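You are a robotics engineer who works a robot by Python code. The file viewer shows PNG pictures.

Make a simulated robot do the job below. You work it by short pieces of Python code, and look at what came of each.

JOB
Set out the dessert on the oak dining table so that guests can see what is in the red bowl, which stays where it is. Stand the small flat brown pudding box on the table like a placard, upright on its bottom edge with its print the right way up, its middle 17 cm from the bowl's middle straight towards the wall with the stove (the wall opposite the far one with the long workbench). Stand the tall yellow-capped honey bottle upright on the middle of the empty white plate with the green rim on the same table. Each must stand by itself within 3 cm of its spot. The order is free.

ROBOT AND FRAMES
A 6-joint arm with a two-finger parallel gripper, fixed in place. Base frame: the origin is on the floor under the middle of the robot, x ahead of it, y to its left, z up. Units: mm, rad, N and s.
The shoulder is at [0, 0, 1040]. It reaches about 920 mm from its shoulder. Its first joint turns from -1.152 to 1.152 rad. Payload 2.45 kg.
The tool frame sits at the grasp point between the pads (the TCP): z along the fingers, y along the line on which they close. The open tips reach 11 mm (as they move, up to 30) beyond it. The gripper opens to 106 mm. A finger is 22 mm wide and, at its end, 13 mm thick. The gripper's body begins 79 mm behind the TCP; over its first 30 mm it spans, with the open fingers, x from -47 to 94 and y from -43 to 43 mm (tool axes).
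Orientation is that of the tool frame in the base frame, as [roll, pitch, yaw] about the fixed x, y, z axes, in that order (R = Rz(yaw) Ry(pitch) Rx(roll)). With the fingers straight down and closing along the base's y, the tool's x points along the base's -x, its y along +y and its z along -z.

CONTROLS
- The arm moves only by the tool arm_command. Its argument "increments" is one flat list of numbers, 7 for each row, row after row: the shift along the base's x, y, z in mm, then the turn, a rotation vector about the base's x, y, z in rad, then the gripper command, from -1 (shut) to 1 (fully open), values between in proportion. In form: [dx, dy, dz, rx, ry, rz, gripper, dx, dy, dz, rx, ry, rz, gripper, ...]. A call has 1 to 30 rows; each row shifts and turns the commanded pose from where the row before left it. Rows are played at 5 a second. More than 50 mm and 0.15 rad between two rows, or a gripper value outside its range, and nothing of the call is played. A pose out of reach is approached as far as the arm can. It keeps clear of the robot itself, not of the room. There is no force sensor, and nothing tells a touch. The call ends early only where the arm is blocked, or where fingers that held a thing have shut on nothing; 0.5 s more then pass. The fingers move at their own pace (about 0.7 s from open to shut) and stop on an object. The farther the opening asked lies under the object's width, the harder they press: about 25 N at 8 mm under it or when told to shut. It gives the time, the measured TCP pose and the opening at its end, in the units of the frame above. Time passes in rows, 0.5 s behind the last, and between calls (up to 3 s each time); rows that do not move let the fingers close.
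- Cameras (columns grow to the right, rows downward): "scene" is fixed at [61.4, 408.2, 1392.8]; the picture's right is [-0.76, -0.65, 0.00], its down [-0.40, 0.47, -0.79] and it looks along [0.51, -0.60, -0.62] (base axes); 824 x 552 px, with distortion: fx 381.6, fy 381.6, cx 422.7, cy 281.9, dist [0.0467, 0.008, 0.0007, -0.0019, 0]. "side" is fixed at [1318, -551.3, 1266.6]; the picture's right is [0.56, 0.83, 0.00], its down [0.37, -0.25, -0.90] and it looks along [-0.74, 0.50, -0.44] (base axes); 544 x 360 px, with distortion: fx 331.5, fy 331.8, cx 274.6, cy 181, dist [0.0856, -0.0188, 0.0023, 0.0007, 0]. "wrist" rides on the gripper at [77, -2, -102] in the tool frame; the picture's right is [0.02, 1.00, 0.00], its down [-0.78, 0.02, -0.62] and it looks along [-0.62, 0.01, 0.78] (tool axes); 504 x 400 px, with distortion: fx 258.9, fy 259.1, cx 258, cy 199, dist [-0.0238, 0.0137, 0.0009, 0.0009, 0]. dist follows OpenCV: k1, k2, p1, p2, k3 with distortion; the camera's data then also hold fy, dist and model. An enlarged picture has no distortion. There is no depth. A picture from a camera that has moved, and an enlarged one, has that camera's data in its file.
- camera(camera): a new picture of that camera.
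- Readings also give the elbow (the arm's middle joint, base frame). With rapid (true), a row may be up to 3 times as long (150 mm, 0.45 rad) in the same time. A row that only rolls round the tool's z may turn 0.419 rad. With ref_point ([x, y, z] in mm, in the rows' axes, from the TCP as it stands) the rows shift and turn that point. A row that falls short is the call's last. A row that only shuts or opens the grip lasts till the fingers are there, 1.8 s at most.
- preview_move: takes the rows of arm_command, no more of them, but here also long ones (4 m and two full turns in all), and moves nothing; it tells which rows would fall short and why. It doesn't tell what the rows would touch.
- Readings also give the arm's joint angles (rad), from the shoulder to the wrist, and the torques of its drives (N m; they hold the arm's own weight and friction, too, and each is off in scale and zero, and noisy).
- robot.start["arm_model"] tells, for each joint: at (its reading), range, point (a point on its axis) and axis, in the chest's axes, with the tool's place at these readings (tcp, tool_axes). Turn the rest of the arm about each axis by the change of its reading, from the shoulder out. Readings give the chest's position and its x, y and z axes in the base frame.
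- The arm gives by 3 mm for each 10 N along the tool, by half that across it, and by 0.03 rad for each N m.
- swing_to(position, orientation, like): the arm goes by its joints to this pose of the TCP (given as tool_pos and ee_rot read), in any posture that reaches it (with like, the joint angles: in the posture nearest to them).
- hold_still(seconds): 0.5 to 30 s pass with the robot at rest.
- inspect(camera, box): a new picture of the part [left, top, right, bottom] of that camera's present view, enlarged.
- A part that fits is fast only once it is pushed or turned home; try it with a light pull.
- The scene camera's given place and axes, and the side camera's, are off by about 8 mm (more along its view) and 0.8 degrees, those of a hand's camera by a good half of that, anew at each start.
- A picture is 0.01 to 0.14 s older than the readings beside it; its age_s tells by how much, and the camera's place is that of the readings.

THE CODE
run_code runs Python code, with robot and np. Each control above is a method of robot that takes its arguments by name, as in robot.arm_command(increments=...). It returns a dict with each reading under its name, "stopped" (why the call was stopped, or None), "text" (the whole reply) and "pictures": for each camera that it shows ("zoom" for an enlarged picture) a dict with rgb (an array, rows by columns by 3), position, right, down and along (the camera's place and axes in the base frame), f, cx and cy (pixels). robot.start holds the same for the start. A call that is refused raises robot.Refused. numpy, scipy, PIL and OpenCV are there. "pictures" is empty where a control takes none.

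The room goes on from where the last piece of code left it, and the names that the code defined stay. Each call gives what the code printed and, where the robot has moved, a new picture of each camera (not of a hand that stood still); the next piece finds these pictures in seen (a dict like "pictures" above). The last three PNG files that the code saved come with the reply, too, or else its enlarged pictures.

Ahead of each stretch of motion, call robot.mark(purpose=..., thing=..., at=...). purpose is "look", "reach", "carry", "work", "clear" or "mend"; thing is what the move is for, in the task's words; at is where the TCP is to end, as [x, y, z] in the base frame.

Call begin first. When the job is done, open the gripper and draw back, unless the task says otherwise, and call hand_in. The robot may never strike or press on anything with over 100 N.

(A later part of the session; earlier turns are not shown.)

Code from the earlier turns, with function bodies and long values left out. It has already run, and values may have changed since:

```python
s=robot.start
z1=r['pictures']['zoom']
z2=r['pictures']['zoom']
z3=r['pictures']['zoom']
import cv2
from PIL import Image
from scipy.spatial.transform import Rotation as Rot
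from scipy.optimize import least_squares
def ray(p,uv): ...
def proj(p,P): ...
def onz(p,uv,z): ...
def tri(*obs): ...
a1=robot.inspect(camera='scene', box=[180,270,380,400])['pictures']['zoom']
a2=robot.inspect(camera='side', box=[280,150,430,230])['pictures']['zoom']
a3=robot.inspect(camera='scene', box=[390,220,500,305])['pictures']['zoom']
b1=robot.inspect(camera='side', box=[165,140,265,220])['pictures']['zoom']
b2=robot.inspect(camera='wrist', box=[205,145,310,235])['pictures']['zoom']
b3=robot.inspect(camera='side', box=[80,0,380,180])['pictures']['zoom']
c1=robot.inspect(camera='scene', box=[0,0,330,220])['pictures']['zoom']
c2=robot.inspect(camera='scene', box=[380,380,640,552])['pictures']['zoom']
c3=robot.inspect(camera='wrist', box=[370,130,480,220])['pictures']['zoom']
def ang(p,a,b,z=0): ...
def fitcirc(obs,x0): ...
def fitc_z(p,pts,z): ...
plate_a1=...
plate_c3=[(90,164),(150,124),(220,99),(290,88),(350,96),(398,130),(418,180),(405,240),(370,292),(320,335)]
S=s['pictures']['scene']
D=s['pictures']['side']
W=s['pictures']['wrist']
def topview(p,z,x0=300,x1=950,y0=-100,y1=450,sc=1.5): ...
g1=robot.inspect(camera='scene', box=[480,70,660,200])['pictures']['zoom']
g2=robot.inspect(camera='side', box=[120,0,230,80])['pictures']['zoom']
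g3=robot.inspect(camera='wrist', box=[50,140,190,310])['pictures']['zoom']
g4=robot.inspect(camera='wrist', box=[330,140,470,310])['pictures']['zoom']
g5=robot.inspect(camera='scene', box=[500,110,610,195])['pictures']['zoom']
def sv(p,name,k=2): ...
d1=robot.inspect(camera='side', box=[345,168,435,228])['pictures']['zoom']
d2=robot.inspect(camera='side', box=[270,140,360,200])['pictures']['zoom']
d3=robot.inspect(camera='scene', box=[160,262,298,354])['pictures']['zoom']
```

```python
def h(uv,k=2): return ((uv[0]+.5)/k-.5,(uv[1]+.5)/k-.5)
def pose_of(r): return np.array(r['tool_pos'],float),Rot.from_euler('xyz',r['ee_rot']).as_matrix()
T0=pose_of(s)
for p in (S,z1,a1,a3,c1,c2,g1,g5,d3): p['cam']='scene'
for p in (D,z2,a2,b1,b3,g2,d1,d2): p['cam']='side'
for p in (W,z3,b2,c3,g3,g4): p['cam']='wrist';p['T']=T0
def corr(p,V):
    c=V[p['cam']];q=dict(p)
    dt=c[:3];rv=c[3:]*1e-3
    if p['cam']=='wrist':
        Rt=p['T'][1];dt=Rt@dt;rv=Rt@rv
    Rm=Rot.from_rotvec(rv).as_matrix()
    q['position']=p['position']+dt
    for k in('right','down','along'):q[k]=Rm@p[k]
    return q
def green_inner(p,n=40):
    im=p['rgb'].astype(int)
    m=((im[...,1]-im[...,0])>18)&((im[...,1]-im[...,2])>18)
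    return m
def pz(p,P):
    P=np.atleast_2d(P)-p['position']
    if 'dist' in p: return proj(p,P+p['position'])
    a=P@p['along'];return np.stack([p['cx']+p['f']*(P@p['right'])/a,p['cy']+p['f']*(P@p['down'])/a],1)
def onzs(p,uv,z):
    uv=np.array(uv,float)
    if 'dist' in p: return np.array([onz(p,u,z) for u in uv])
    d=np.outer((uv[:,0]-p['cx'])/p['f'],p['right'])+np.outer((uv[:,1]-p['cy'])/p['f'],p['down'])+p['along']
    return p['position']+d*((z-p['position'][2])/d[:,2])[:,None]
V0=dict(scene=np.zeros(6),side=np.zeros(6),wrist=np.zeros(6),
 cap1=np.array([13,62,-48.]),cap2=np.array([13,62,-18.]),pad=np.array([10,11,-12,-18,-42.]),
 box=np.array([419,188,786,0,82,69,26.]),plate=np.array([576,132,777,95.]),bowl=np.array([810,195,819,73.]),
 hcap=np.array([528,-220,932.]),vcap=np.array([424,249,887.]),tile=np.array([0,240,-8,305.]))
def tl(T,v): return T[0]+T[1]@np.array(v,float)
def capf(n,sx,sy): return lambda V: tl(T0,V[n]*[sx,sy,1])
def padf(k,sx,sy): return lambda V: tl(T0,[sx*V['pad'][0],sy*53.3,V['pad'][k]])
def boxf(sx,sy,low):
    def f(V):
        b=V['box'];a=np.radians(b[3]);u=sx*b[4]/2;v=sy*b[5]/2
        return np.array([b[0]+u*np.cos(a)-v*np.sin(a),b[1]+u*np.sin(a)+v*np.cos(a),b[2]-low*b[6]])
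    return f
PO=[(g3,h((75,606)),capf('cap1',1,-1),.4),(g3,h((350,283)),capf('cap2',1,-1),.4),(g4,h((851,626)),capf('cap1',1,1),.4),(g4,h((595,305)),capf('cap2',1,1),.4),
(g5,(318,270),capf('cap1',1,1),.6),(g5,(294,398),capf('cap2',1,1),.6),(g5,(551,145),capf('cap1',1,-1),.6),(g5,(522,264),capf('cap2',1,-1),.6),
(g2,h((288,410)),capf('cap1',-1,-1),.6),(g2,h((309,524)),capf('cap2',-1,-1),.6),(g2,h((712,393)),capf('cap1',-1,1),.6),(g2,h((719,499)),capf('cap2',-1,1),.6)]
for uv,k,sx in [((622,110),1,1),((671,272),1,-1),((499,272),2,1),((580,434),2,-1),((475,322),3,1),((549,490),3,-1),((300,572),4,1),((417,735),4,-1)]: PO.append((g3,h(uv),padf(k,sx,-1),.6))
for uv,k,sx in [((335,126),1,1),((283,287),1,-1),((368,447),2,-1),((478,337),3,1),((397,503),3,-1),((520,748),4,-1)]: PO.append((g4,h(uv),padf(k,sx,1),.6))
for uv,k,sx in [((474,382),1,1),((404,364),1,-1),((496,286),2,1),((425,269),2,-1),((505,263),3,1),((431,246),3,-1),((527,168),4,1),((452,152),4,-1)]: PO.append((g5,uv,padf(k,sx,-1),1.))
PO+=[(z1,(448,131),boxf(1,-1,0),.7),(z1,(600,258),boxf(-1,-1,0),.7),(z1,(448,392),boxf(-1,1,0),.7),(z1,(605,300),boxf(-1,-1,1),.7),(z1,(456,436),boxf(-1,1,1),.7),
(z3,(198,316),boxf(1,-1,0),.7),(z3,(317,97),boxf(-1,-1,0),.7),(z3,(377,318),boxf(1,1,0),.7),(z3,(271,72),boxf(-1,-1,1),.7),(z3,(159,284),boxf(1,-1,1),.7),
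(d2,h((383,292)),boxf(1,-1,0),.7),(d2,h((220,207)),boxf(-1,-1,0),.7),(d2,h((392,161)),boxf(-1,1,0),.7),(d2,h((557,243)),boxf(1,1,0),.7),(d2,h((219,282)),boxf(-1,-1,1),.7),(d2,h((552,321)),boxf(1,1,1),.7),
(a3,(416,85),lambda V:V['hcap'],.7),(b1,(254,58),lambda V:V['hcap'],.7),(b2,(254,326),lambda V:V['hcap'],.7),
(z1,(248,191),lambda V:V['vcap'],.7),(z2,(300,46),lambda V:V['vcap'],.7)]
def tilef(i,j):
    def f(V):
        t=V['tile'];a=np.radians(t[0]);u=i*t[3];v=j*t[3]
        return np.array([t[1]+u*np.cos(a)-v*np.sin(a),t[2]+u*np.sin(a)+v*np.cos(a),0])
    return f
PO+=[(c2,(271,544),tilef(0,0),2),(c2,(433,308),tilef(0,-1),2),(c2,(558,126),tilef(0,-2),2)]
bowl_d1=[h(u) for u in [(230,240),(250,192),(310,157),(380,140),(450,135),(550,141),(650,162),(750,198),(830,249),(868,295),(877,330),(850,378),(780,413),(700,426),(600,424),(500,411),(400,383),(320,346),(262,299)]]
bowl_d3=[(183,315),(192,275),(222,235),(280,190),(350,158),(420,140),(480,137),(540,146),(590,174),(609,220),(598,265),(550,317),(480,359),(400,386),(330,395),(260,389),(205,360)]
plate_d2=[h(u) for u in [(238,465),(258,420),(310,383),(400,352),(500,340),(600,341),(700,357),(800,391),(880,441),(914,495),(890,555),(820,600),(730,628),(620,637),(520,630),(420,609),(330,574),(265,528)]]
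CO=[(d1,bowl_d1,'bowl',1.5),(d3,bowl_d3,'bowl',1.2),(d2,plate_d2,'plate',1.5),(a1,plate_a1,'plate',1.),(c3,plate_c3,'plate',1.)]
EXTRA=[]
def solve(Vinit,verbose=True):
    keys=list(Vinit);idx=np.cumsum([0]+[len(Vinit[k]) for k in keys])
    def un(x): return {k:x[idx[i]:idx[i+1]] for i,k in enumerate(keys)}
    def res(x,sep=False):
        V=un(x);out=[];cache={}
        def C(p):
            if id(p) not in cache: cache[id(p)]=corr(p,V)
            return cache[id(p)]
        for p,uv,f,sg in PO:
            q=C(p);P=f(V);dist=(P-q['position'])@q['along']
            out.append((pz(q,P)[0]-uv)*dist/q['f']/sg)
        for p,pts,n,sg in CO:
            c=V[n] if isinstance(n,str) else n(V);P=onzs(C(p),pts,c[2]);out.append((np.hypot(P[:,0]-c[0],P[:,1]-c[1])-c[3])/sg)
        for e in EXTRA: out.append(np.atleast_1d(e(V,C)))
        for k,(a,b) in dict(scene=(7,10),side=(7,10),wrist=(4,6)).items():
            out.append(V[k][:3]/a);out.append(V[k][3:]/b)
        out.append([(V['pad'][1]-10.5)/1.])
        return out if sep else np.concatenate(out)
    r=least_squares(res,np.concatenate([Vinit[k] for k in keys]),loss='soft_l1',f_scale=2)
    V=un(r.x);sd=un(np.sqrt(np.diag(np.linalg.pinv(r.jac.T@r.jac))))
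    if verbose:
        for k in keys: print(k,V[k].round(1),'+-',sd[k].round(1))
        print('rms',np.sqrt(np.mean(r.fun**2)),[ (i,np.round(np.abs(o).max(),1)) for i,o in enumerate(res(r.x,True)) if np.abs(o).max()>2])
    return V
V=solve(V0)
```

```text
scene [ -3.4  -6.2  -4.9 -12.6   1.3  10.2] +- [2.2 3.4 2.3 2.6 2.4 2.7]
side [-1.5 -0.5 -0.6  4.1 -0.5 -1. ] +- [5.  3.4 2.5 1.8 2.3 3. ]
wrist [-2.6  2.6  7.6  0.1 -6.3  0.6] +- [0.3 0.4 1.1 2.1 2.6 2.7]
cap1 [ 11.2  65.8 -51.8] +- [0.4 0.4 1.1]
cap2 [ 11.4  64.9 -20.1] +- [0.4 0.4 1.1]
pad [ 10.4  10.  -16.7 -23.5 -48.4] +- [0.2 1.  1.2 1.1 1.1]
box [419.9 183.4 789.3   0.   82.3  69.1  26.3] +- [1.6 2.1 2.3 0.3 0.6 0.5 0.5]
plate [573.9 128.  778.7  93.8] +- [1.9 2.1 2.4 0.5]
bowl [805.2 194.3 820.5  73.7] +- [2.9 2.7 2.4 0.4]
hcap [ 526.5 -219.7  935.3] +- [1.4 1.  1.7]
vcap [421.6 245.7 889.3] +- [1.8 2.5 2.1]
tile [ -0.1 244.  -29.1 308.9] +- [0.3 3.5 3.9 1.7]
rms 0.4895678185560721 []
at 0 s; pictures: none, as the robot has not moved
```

```python
from scipy.spatial.transform import Slerp
from scipy.interpolate import BSpline
def Rtool(az,tilt):
    # az: heading of the tool's -x when fingers are down; tilt>0 leans the fingers toward that heading
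    return (Rot.from_euler('z',az,degrees=True)*Rot.from_euler('y',-tilt,degrees=True)).as_matrix()@np.diag([-1.,1,-1])
def gcmd(w): return float(np.clip(w/106*2-1,-1,1))
def ss(u): u=np.clip(u,0,1);return u*u*(3-2*u)
def plan(ctrl,Ra,Rb,rwin=(0,1),g=(1,1),gwin=(0,1),vmax=40,wmax=.13,ramp=(3,4)):
    ctrl=np.array(ctrl,float);n=len(ctrl);k=min(2,n-1)
    kn=np.r_[[0]*k,np.linspace(0,1,n-k+1),[1]*k]
    P=BSpline(kn,ctrl,k)(np.linspace(0,1,1001))
    L=np.r_[0,np.cumsum(np.linalg.norm(np.diff(P,axis=0),axis=1))];f=L/L[-1]
    rv=Rot.from_matrix(Rb@Ra.T).as_rotvec();fr=ss((f-rwin[0])/(rwin[1]-rwin[0]))
    cost=np.r_[0,np.cumsum(((np.diff(L)/vmax)**4+(np.diff(fr)*np.linalg.norm(rv)/wmax)**4)**.25)]
    N=1
    while True:
        i=np.arange(N)+.5;v=np.minimum(1,np.minimum(i/ramp[0],(N-i)/ramp[1]))
        if v.sum()>=cost[-1]:break
        N+=1
    c=np.r_[0,np.cumsum(v)]/v.sum()*cost[-1]
    Q=np.stack([np.interp(c,cost,P[:,j]) for j in range(3)],1);F=np.interp(c,cost,fr);G=np.interp(c,cost,f)
    gg=g[0]+(g[1]-g[0])*np.clip((G-gwin[0])/(gwin[1]-gwin[0]),0,1)
    rows=np.c_[np.diff(Q,axis=0),np.outer(np.diff(F),rv),gg[1:]]
    poses=[(Q[i],Rot.from_rotvec(rv*F[i]).as_matrix()@Ra) for i in range(N+1)]
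    return rows,poses
def flat(r): return [float(x) for x in np.ravel(r)]
def ik(p,R):
    w=p-226.1*R[:,2]-np.array([0.6,0.1,1040.3]);az=np.arctan2(w[1],w[0]);r=np.hypot(w[0],w[1]);d=np.hypot(r,w[2])
    a=np.arccos((312**2+d*d-388**2)/(2*312*d))+np.arctan2(w[2],r)
    e=312*np.array([np.cos(a)*np.cos(az),np.cos(a)*np.sin(az),np.sin(a)]);fw=(w-e)/np.linalg.norm(w-e)
    n0=np.array([-np.sin(az),np.cos(az),0]);n=np.cross(fw,R[:,2]);n/=np.linalg.norm(n)
    return np.array([-az,np.pi/2-a,np.arctan2(np.cross(n0,n)@fw,n0@n),np.arccos(fw@R[:,2]),np.arctan2(np.cross(n,R[:,1])@R[:,2],n@R[:,1])])
print(ik(*T0))
Rg=Rtool(-90,-45);print(Rg)
Pg=np.array([420,175,790.5]);Ppre=Pg-65*Rg[:,2]
rows1,po1=plan([T0[0],[400,-30,1020],Ppre-50*Rg[:,2],Ppre],T0[1],Rg,rwin=(0,.9),g=(1,gcmd(98)),gwin=(.4,.5))
print(len(rows1),robot.preview_move(increments=flat(rows1))['text'])
Rp=Rtool(47.3,45)
rows2,po2=plan([Pg,Pg+[0,-25,70],[480,120,930],[640,200,920],[642,202,835]],Rg,Rp,rwin=(.15,.9),g=(-1,-1))
print(len(rows2))
for p,R in po1[::3]+po2[::2]: print(p,R[:,2],ik(p,R))
big=[np.r_[b[0]-a[0],Rot.from_matrix(b[1]@a[1].T).as_rotvec(),1] for a,b in zip((po1[::3]+po2[::2])[:-1],(po1[::3]+po2[::2])[1:])]
print(robot.preview_move(increments=flat(big))['text'])
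```

```text
[ 0.613  0.008 -0.002  1.597 -0.615]
[[-0.     1.    -0.   ]
 [ 0.707  0.     0.707]
 [ 0.707  0.    -0.707]]
21 every row is in reach
27
[ 320.1 -225.2 1137.1] [ 0.001 -0.003 -1.   ] [ 0.613  0.008 -0.002  1.597 -0.615]
[ 338.425 -179.883 1109.372] [-0.026  0.027 -0.999] [ 0.496  0.011  0.011  1.563 -0.429]
[ 364.218 -113.558 1066.309] [-0.119  0.17  -0.978] [ 0.371  0.116  0.116  1.583 -0.018]
[ 382.58   -63.183 1030.635] [-0.162  0.34  -0.926] [0.323 0.22  0.275 1.573 0.323]
[398.095 -15.992 993.144] [-0.144  0.507 -0.85 ] [0.295 0.303 0.46  1.498 0.61 ]
[410.367  34.125 943.175] [-0.069  0.645 -0.761] [0.257 0.382 0.672 1.34  0.822]
[418.642  99.389 867.774] [-0.     0.707 -0.707] [0.144 0.525 0.897 1.109 0.86 ]
[420.    129.038 836.462] [-0.     0.707 -0.707] [0.074 0.6   0.968 1.028 0.823]
[420.  175.  790.5] [-0.     0.707 -0.707] [-0.036  0.722  1.091  0.922  0.762]
[421.031 166.075 815.242] [-0.     0.707 -0.707] [-0.015  0.656  1.044  0.958  0.811]
[436.035 143.79  874.013] [ 0.001  0.689 -0.725] [0.028 0.531 0.914 1.054 0.871]
[454.145 133.271 899.632] [ 0.016  0.64  -0.769] [0.025 0.491 0.817 1.071 0.743]
[473.68  130.998 913.11 ] [ 0.046  0.591 -0.805] [0.006 0.481 0.748 1.053 0.585]
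[493.055 133.877 920.211] [ 0.09   0.547 -0.833] [-0.022  0.483  0.699  1.009  0.409]
[511.44  139.178 923.813] [ 0.145  0.509 -0.848] [-0.05   0.488  0.665  0.948  0.217]
[529.134 145.842 925.372] [ 0.207  0.482 -0.851] [-0.076  0.497  0.65   0.875  0.006]
[546.656 153.548 925.565] [ 0.272  0.466 -0.842] [-0.099  0.51   0.658  0.795 -0.227]
[564.662 162.332 924.634] [ 0.337  0.462 -0.82 ] [-0.118  0.532  0.694  0.716 -0.487]
[584.206 172.13  921.191] [ 0.396  0.471 -0.788] [-0.132  0.569  0.766  0.642 -0.786]
[606.772 183.511 911.494] [ 0.446  0.493 -0.747] [-0.142  0.634  0.884  0.582 -1.131]
[634.036 197.515 878.177] [ 0.479  0.519 -0.708] [-0.151  0.766  1.053  0.533 -1.498]
[641.815 201.849 839.931] [ 0.48   0.52  -0.707] [-0.157  0.863  1.137  0.504 -1.594]
every row is in reach
at 0 s; pictures: scene, wrist, side
```

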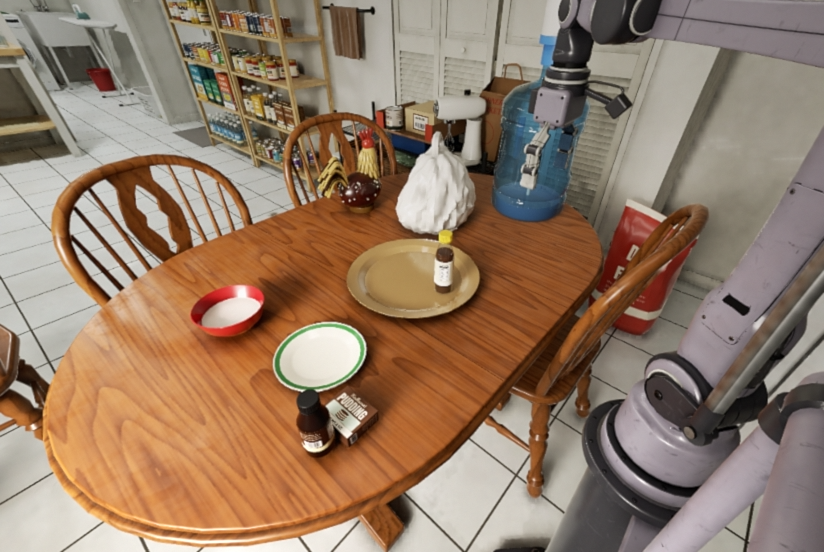

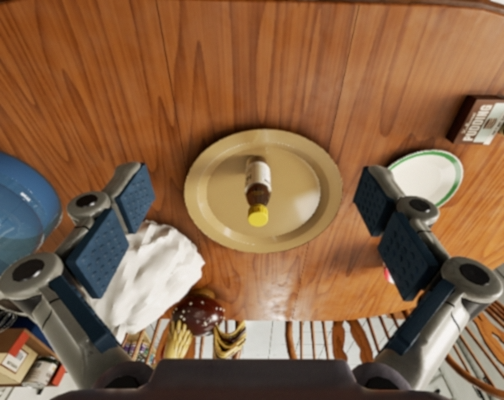

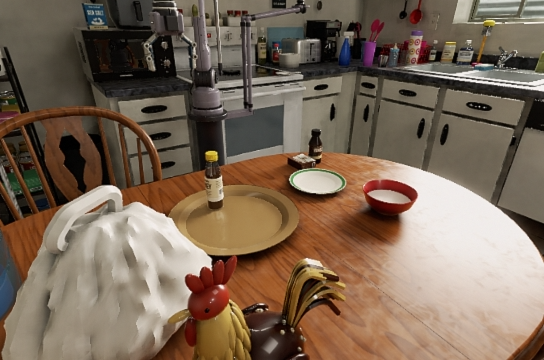

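```python
rows1,po1=plan([T0[0],[400,-30,1020],Ppre-50*Rg[:,2],Ppre],T0[1],Rg,rwin=(0,.95),g=(1,gcmd(98)),gwin=(.45,.46),vmax=45,wmax=.14)
robot.mark(purpose='reach',thing='pudding box',at=[float(x) for x in Pg])
r1=robot.arm_command(increments=flat(rows1));print(r1['text'])
T1=pose_of(r1);print(T1[0]-Ppre,Rot.from_matrix(T1[1]@Rg.T).as_rotvec())
e1=robot.inspect(camera='wrist', box=[100,50,420,310])['pictures']['zoom']
e2=robot.inspect(camera='scene', box=[280,320,440,460])['pictures']['zoom']
e3=robot.inspect(camera='side', box=[250,110,350,180])['pictures']['zoom']
sv(e1,'e1.png');sv(e2,'e2.png');sv(e3,'e3.png')
```

```text
time: 4.3
tool_pos: [420.1, 128.5, 835.9]
ee_rot: [3.139, -0.782, 1.573]
gripper_width: 97.9
joint angles: [0.072, 0.766, 0.0, 2.772, 0.782, 1.618, 1.518]
joint torques: [0.19, -18.68, 0.14, -3.78, 1.11, 0.06, -0.09]
elbow: [214.7, -17.2, 1262.7]
joints allow a turn about the tool's z of: [1.396, -4.538]
chest position: [0.6, 0.1, 1040.3]
chest axes: [[1.0, 0.0, 0.0], [0.0, 1.0, 0.0], [0.0, 0.0, 1.0]]
[ 0.1   -0.538 -0.562] [-0.003 -0.002  0.   ]
at 4 s; pictures: scene, wrist, side, e1.png, e2.png, e3.png
```

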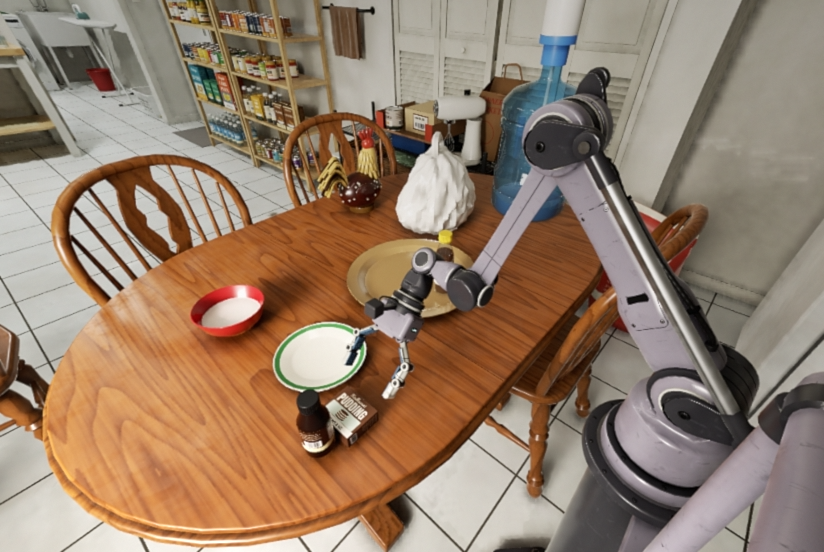

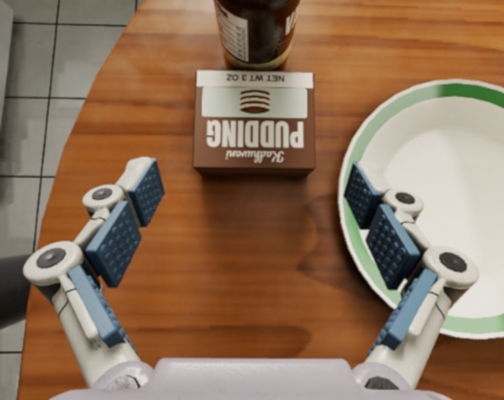

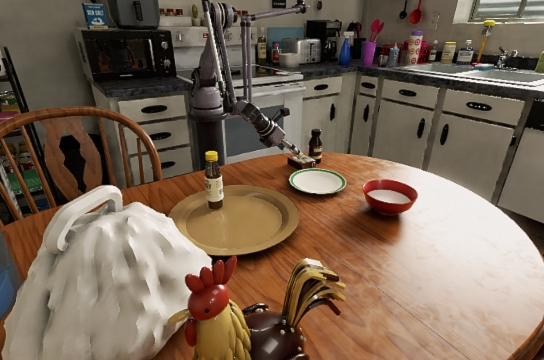

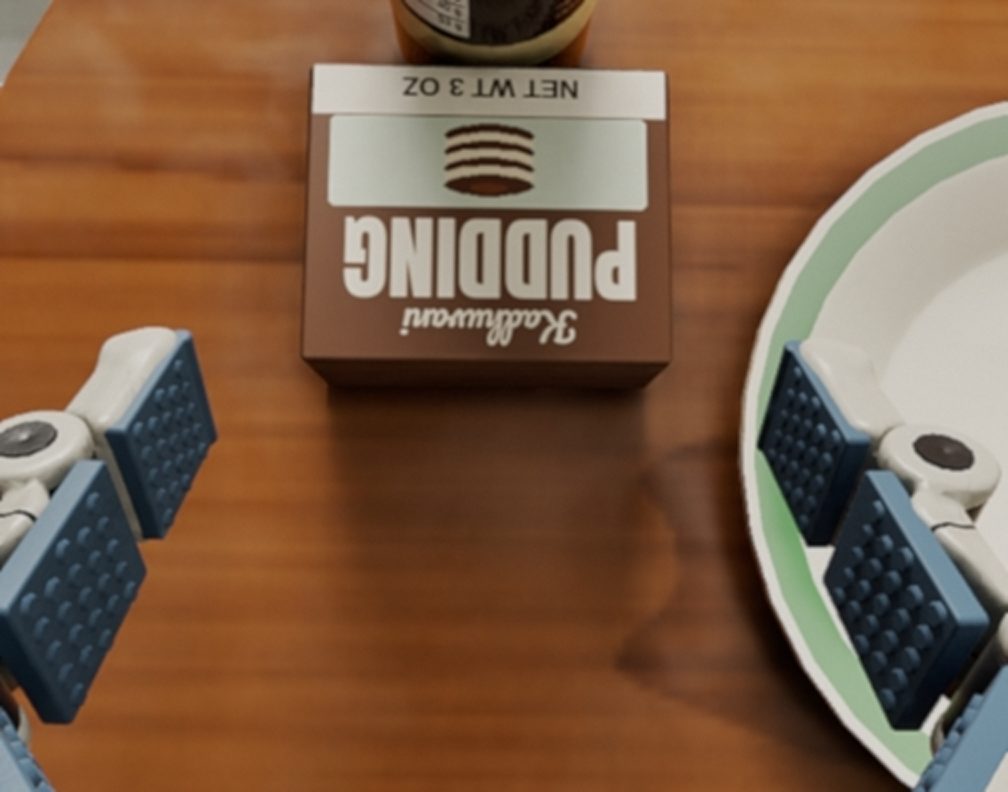

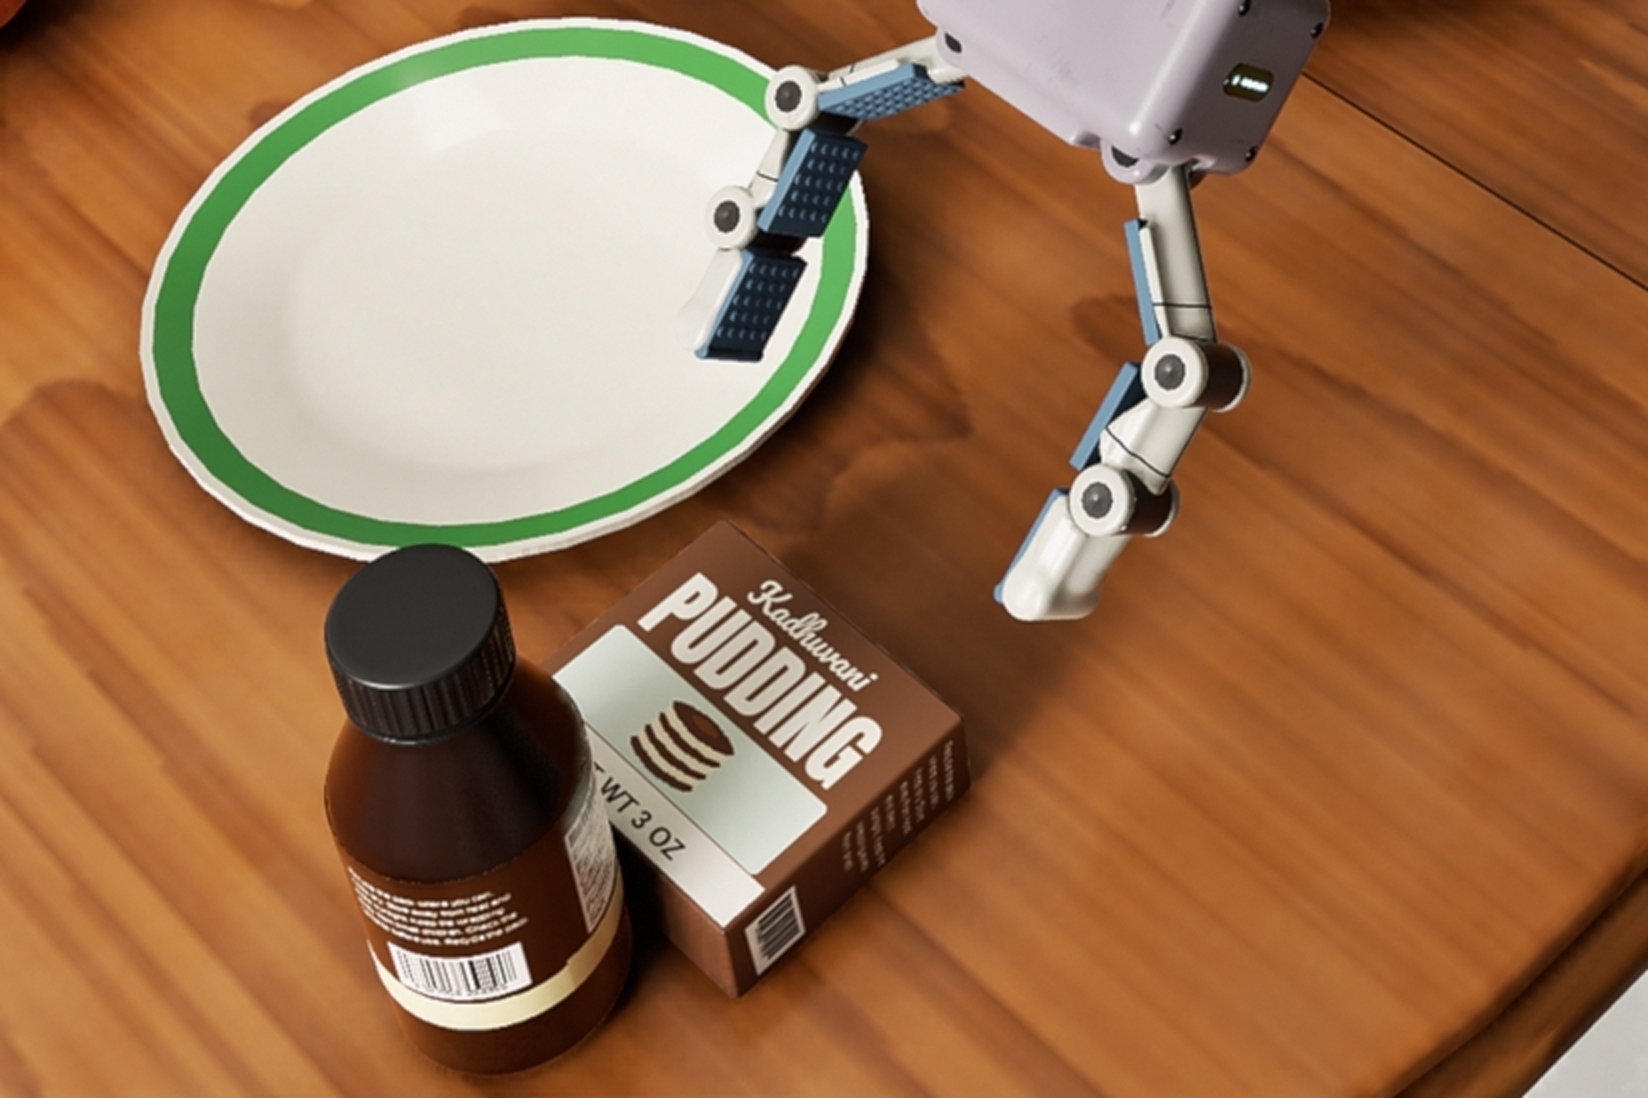

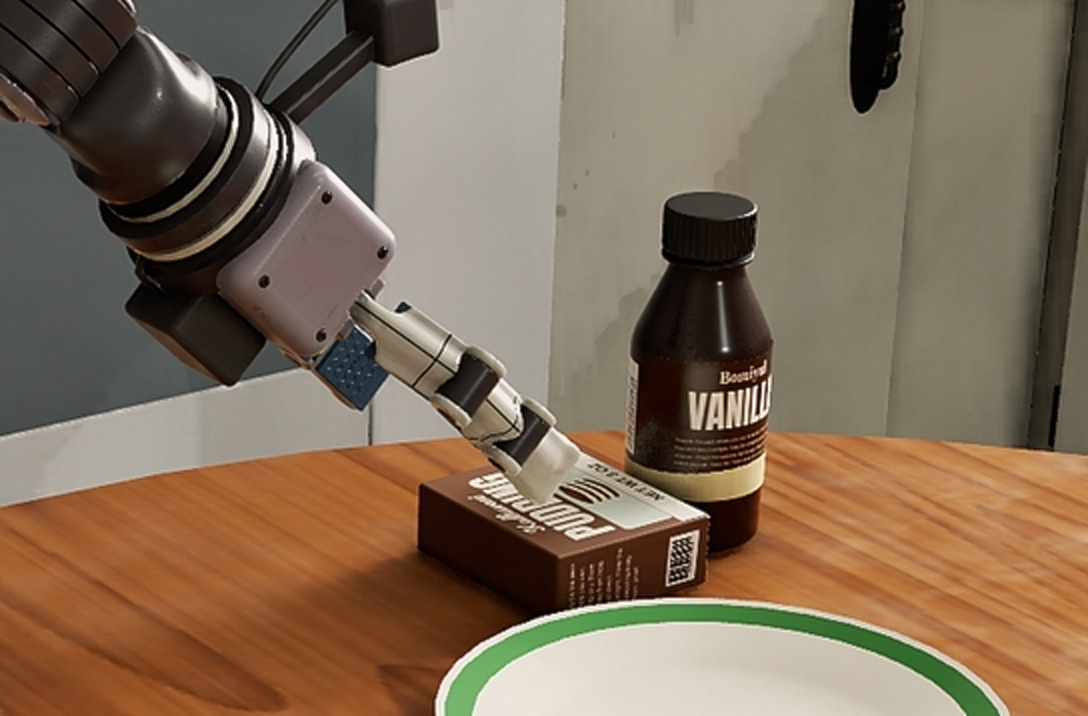

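```python
e1['cam']='wrist';e1['T']=T1;e2['cam']='scene';e3['cam']='side'
print((e1['position']-T1[0])@T1[1],(W['position']-T0[0])@T0[1], e1['along']@T1[1],W['along']@T0[1],e1['right']@T1[1],W['right']@T0[1])
V['fo1']=np.array([-4.1,4.]);V['scr']=np.array([15,42,-92,-122.])
def capT(T,fo,n,sx,sy): return lambda V: tl(T,(V[n]+[0,*V[fo]])*[sx,sy,1])
def padT(T,fo,k,sx,sy): return lambda V: tl(T,[sx*V['pad'][0],sy*(53.3+V[fo][0]),V['pad'][k]+V[fo][1]])
def scrT(T,sx,sy,k): return lambda V: tl(T,[sx*V['scr'][0],sy*V['scr'][1],V['scr'][k]])
PO+=[(e1,h((312,65)),boxf(-1,1,0),.4),(e1,h((668,72)),boxf(1,1,0),.4),(e1,h((302,357)),boxf(-1,-1,0),.4),(e1,h((671,364)),boxf(1,-1,0),.4),(e1,h((329,384)),boxf(-1,-1,1),.8),(e1,h((643,389)),boxf(1,-1,1),.8),
(e1,h((943,451)),capT(T1,'fo1','cap2',1,1),.5),(e1,h((25,439)),capT(T1,'fo1','cap2',1,-1),.7),
(e1,h((190,332)),padT(T1,'fo1',1,1,-1),.6),(e1,h((217,437)),padT(T1,'fo1',1,-1,-1),.6),(e1,h((786,343)),padT(T1,'fo1',1,1,1),.6),(e1,h((757,446)),padT(T1,'fo1',1,-1,1),.6),
(e2,h((788,96)),capT(T1,'fo1','cap1',1,1),.6),(e2,h((727,216)),capT(T1,'fo1','cap2',1,1),.6),(e2,h((1170,373)),capT(T1,'fo1','cap1',1,-1),.6),(e2,h((1097,500)),capT(T1,'fo1','cap2',1,-1),.6)]
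for p,T,k,sy,l in [(g1,T0,1,1,[((291,103),-1,3),((381,118),1,3),((275,198),-1,2),((361,215),1,2)]),(g2,T0,2,-1,[((318,143),1,3),((334,261),1,2),((368,265),-1,2)]),(e3,T1,2,1,[((327,197),1,3),((384,252),1,2),((264,282),-1,3),((321,335),-1,2)]),(e2,T1,2,-1,[((1176,135),1,2),((1251,153),-1,2),((1245,6),1,3),((1318,28),-1,3)])]:
    for uv,sx,j in l: PO.append((p,h(uv,k),scrT(T,sx,sy,j),.7))
V=solve(V)
```

```text
[  78.36    -2.472 -101.598] [  77.999   -2.447 -104.772] [-0.621  0.015  0.784] [-0.622  0.014  0.783] [ 0.022  1.    -0.002] [ 0.019  1.    -0.003]
scene [ -9.3   0.6  -2.  -13.    0.5  13.8] +- [1.2 1.3 1.7 2.1 1.8 1.6]
side [ 7.9 -2.5  3.3  4.7 -2.8  0.1] +- [2.1 2.1 2.1 1.2 2.  2.3]
wrist [-2.5  2.   6.1 -1.7 -4.7 -3.2] +- [0.3 0.2 0.9 1.2 1.6 1.5]
cap1 [ 11.2  66.3 -52.9] +- [0.4 0.3 0.8]
cap2 [ 11.6  65.4 -20.9] +- [0.3 0.3 0.9]
pad [ 10.5   9.6 -17.8 -24.7 -49.8] +- [0.2 0.8 0.9 0.9 0.9]
box [419.5 189.  786.1   0.3  82.9  69.7  26.8] +- [0.2 0.6 0.8 0.2 0.3 0.3 0.5]
plate [575.1 133.4 775.5  94.8] +- [0.4 0.8 0.8 0.2]
bowl [808.4 201.4 818.1  74.5] +- [0.7 1.  0.8 0.3]
hcap [ 528.2 -218.6  933.9] +- [0.8 0.6 1. ]
vcap [420.6 252.  887.2] +- [0.9 0.9 0.9]
tile [  0.1 241.2 -23.2 309.7] +- [0.3 2.5 2.8 1.6]
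fo1 [-4.2  6.6] +- [0.3 0.4]
scr [  17.1   38.9  -91.9 -124. ] +- [0.2 0.3 0.9 0.8]
rms 0.5983879018508461 [(14, np.float64(2.1)), (64, np.float64(2.0))]
at 4 s; pictures: none, as the robot has not moved
```

```python
mount=np.array([77.7,-2.3,-102.3])
for p in (W,z3,b2,c3,g3,g4,e1):
    p['pos_given']=p.get('pos_given',p['position']);p['position']=tl(p['T'],mount)
V=solve(V)
Wn=seen['wrist'];print((Wn['position']-T1[0])@T1[1])
print('box in tool', (np.array([*V['box'][:2],V['box'][2]])-T1[0])@T1[1])
```

```text
scene [ -8.2  -1.1  -2.8 -13.1   0.1  13.2] +- [1.2 1.2 1.7 2.1 1.8 1.5]
side [ 7.7 -1.   1.6  4.4 -1.   1.3] +- [2.1 2.  2.1 1.2 2.  2.3]
wrist [-2.   2.   4.1 -1.2 -5.4 -1.7] +- [0.3 0.2 0.9 1.2 1.5 1.5]
cap1 [ 11.4  66.2 -52.6] +- [0.3 0.3 0.8]
cap2 [ 11.6  65.3 -20.7] +- [0.3 0.3 0.9]
pad [ 10.5   9.5 -17.3 -24.2 -49.3] +- [0.2 0.8 0.9 0.9 0.9]
box [419.7 187.5 786.9   0.2  83.1  69.8  26.7] +- [0.2 0.6 0.8 0.2 0.3 0.3 0.5]
plate [575.  132.1 776.2  94.7] +- [0.4 0.7 0.7 0.2]
bowl [808.2 199.6 818.5  74.4] +- [0.7 1.  0.7 0.3]
hcap [ 528.  -218.9  934.1] +- [0.8 0.6 1. ]
vcap [420.8 250.5 887.7] +- [0.8 0.9 0.9]
tile [  0.1 242.3 -24.7 309.5] +- [0.3 2.4 2.8 1.6]
fo1 [-4.1  4.4] +- [0.2 0.4]
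scr [  17.1   38.8  -92.2 -124.3] +- [0.2 0.3 0.8 0.8]
rms 0.5127458814254681 [(14, np.float64(2.1))]
[  78.36    -2.472 -101.598]
box in tool [ 7.311 -0.516 76.313]
at 4 s; pictures: none, as the robot has not moved
```

```python
Pg=np.array([419.7,179,787.8])
rows,_=plan([T1[0],Pg],Rg,Rg,g=(gcmd(98),gcmd(98)),vmax=18,ramp=(2,3))
rows=np.vstack([rows,[0,0,0,0,0,0,gcmd(98)],[0,0,0,0,0,0,-1]])
robot.mark(purpose='reach',thing='pudding box',at=[float(x) for x in Pg])
r2=robot.arm_command(increments=flat(rows));print(r2['text'])
T2=pose_of(r2);print(T2[0]-Pg,Rot.from_matrix(T2[1]@Rg.T).as_rotvec())
f1=robot.inspect(camera='wrist', box=[100,50,420,310])['pictures']['zoom']
f2=robot.inspect(camera='scene', box=[280,340,420,460])['pictures']['zoom']
f3=robot.inspect(camera='side', box=[250,110,350,180])['pictures']['zoom']
sv(f1,'f1.png');sv(f2,'f2.png',1);sv(f3,'f3.png')
```

```text
time: 7.0
tool_pos: [419.1, 179.2, 789.8]
ee_rot: [3.137, -0.782, 1.573]
gripper_width: 84.1
joint angles: [-0.047, 0.922, 0.0, 2.896, 0.784, 1.534, 1.604]
joint torques: [0.05, -17.67, 0.1, -3.09, 0.57, -0.01, -0.05]
elbow: [246.4, 13.3, 1229.9]
joints allow a turn about the tool's z of: [1.396, -4.538]
chest position: [0.6, 0.1, 1040.3]
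chest axes: [[1.0, 0.0, 0.0], [0.0, 1.0, 0.0], [0.0, 0.0, 1.0]]
[-0.6  0.2  2. ] [-0.003 -0.003 -0.001]
at 7 s; pictures: scene, wrist, side, f1.png, f2.png, f3.png
```

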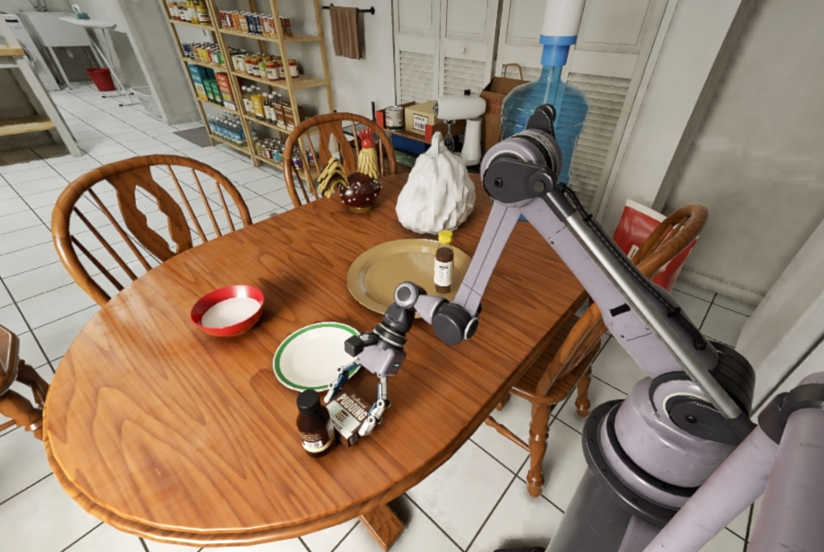

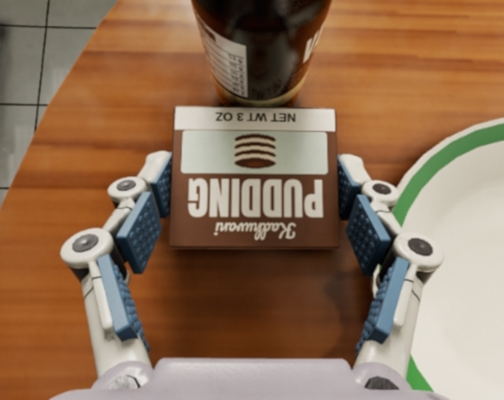

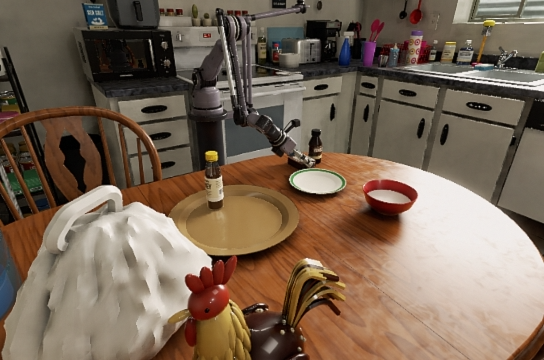

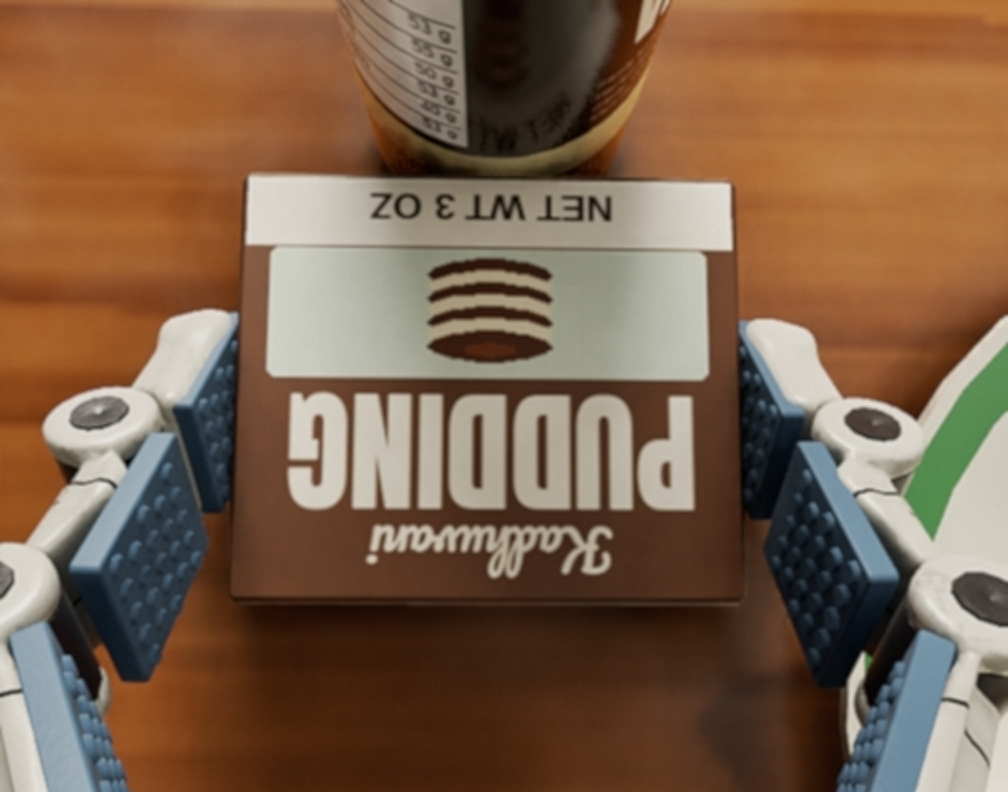

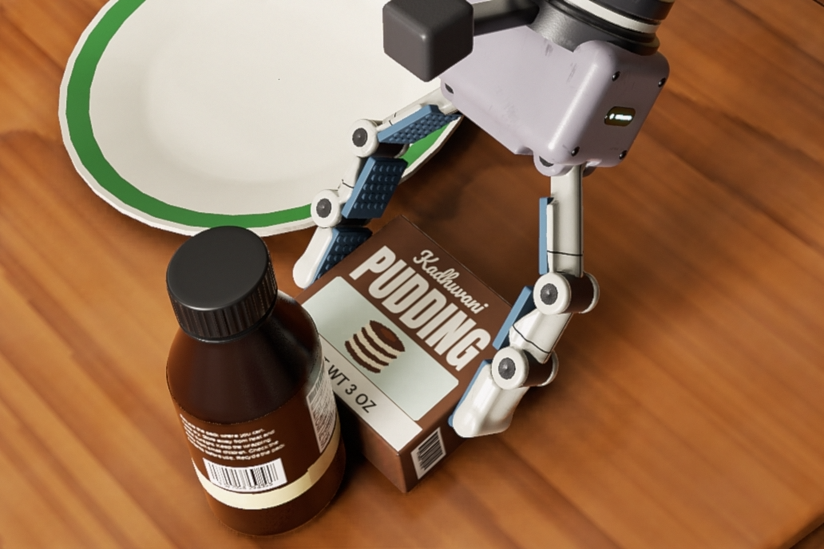

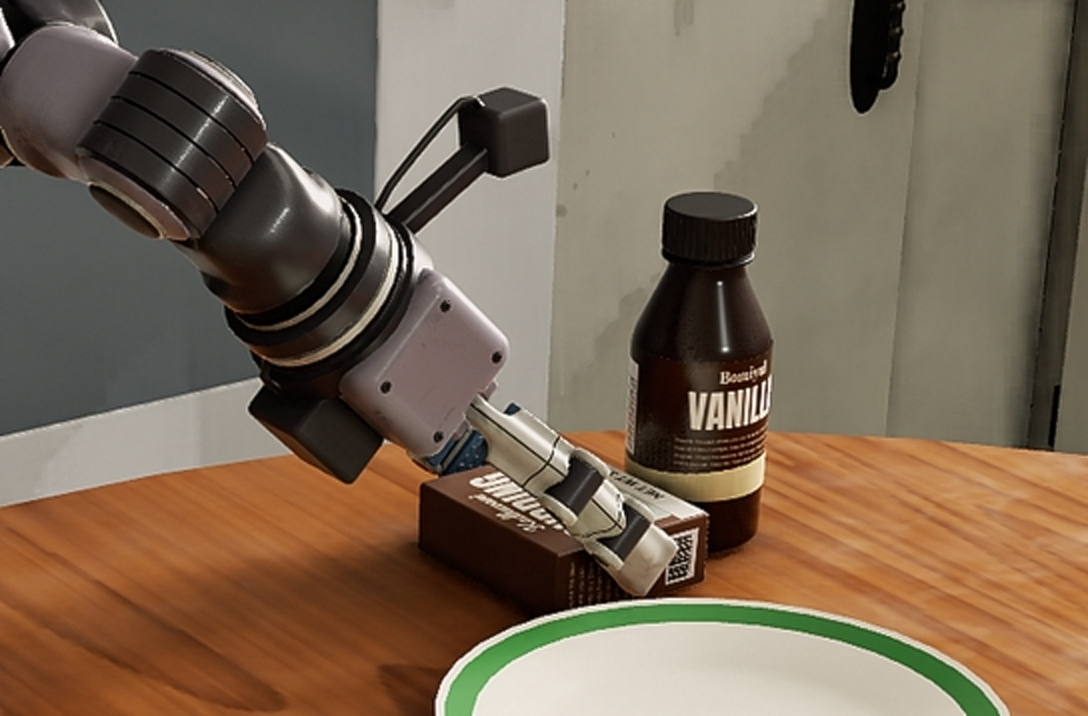

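```python
ZT=V['box'][2]-V['box'][6]
Bw=np.array([boxf(sx,sy,l)(V) for sx in(-1,0,1) for sy in(-1,0,1) for l in(0,1)])
Bt=(Bw-T2[0])@T2[1];Bc=Bt.mean(0);print('box centre in tool',Bc)
Gt=np.array([[x,y,z] for x in(-47,0,47) for y in(-43,0,43) for z in(-79,-130)]+[[x,y,z] for x in(60,97) for y in(-18,18) for z in(-85,-125)]+[[x,y,z] for x in(-12,12) for y in(-65,65) for z in(-45,-10)]+[[x,y,22] for x in(-11,11) for y in(-55,55)],float)
def cyl(P,c,r,top):
    dr=np.hypot(P[:,0]-c[0],P[:,1]-c[1])-r;dz=P[:,2]-top
    return np.where((dr<0)&(dz<0),np.maximum(dr,dz),np.hypot(np.maximum(dr,0),np.maximum(dz,0))).min()
spot=V['bowl'][:2]-[170,0];pc=V['plate'][:2];n=(spot-pc)/np.linalg.norm(spot-pc);azp=np.degrees(np.arctan2(n[1],n[0]))
cen=pc+n*(V['plate'][3]+13.4+4.5);print(spot,azp,cen,np.linalg.norm(cen-spot))
Rp=Rtool(azp,45);Pp=np.r_[cen,ZT+V['box'][5]/2]-Rp@Bc;print('Pp',Pp)
Ph=Pp+[0,0,22]
rows2,po2=plan([Pg,Pg+[0,-22,55],[465,135,905],[Pp[0]-5,Pp[1]-2,905],Ph],Rg,Rp,rwin=(.1,.9),g=(-1,-1),vmax=30,wmax=.14)
print(len(rows2))
for p,R in po2:
    A=np.vstack([Bt,Gt])@R.T+p
    print(p.round(0),'van %.0f plate %.0f bowl %.0f table %.0f'%(cyl(A,V['vcap'],26,888),cyl(A,pc,95,776),cyl(A,V['bowl'],75,819),A[:,2].min()-ZT))
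print(robot.preview_move(increments=flat(rows2))['text'])
```

```text
box centre in tool [-5.59   0.49  17.358]
[638.16  199.617] 46.94248012609577 [651.879 214.3  ] 20.09533963701321
Pp [641.159 202.109 803.39 ]
26
[420. 179. 788.] van 2 plate 10 bowl 249 table -2
[420. 177. 792.] van 4 plate 15 bowl 249 table 2
[420. 172. 806.] van 10 plate 17 bowl 249 table 16
[424. 163. 829.] van 19 plate 27 bowl 248 table 39
[431. 154. 853.] van 28 plate 51 bowl 245 table 59
[439. 148. 868.] van 35 plate 69 bowl 241 table 69
[447. 144. 880.] van 41 plate 79 bowl 237 table 76
[458. 143. 888.] van 46 plate 83 bowl 231 table 79
[468. 144. 893.] van 50 plate 81 bowl 225 table 80
[479. 145. 897.] van 54 plate 74 bowl 217 table 80
[489. 148. 899.] van 59 plate 67 bowl 210 table 79
[499. 150. 901.] van 64 plate 63 bowl 205 table 79
[508. 153. 903.] van 67 plate 62 bowl 201 table 78
[518. 156. 904.] van 70 plate 62 bowl 197 table 78
[527. 159. 904.] van 73 plate 63 bowl 193 table 78
[537. 163. 905.] van 78 plate 63 bowl 186 table 79
[547. 166. 905.] van 83 plate 65 bowl 174 table 80
[557. 170. 905.] van 90 plate 66 bowl 160 table 82
[568. 174. 904.] van 97 plate 68 bowl 145 table 84
[579. 178. 902.] van 98 plate 69 bowl 128 table 85
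[592. 183. 899.] van 101 plate 70 bowl 109 table 86
[606. 189. 893.] van 103 plate 68 bowl 89 table 83
[622. 195. 879.] van 109 plate 59 bowl 65 table 74
[635. 200. 858.] van 117 plate 39 bowl 49 table 54
[639. 201. 840.] van 122 plate 21 bowl 41 table 37
[641. 202. 829.] van 123 plate 11 bowl 38 table 25
[641. 202. 825.] van 123 plate 7 bowl 37 table 22
every row is in reach
at 7 s; pictures: scene, wrist, side
```

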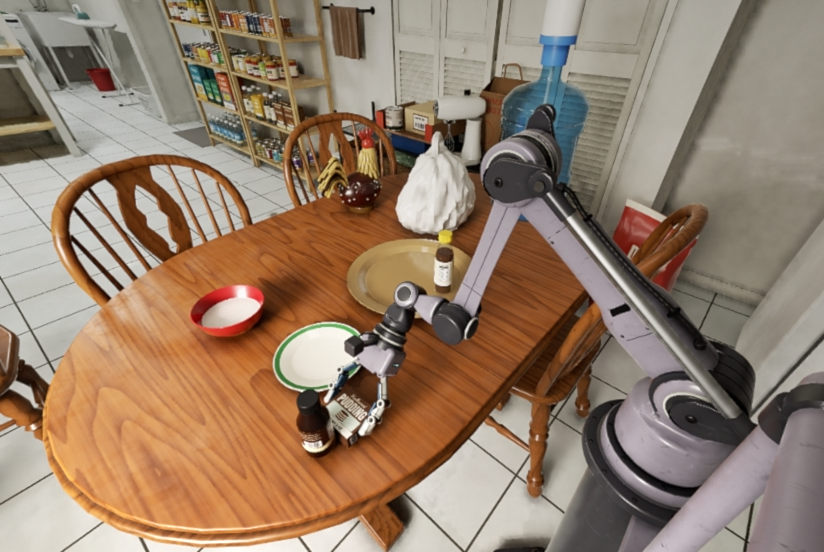

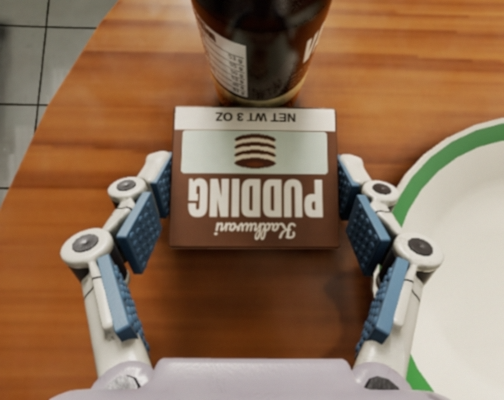

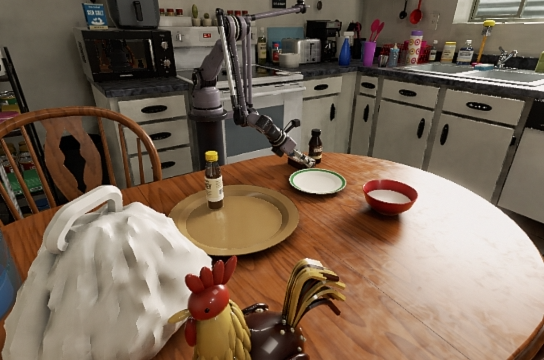

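```python
Ph=Pp+[0,0,26]
rows2,po2=plan([Pg,Pg+[0,-22,55],[465,135,900],[Pp[0]-5,Pp[1]-2,900],Ph],Rg,Rp,rwin=(.1,.9),g=(-1,-1),vmax=30,wmax=.14)
robot.mark(purpose='carry',thing='pudding box',at=[float(x) for x in Pp])
r3=robot.arm_command(increments=flat(rows2));print(r3['text'])
T3=pose_of(r3);print(T3[0]-Ph,Rot.from_matrix(T3[1]@Rp.T).as_rotvec())
h1=robot.inspect(camera='wrist', box=[0,0,504,400])['pictures']['zoom']
h2=robot.inspect(camera='scene', box=[200,270,360,390])['pictures']['zoom']
h3=robot.inspect(camera='side', box=[290,125,400,205])['pictures']['zoom']
sv(h1,'h1.png',3);sv(h2,'h2.png',2);sv(h3,'h3.png')
```

```text
time: 12.6
tool_pos: [638.8, 203.1, 829.1]
ee_rot: [3.13, 0.783, -2.331]
gripper_width: 84.1
joint angles: [-0.161, 0.972, 0.0, 2.468, 0.552, 0.983, -0.827]
joint torques: [-0.36, -23.77, 0.05, -6.47, 0.72, -0.78, -0.02]
elbow: [254.2, 40.4, 1215.2]
joints allow a turn about the tool's z of: [3.84, -2.094]
chest position: [0.6, 0.1, 1040.3]
chest axes: [[1.0, 0.0, 0.0], [0.0, 1.0, 0.0], [0.0, 0.0, 1.0]]
[-2.359  0.991 -0.29 ] [ 0.004  0.008 -0.001]
at 13 s; pictures: scene, wrist, side, h1.png, h2.png, h3.png
```

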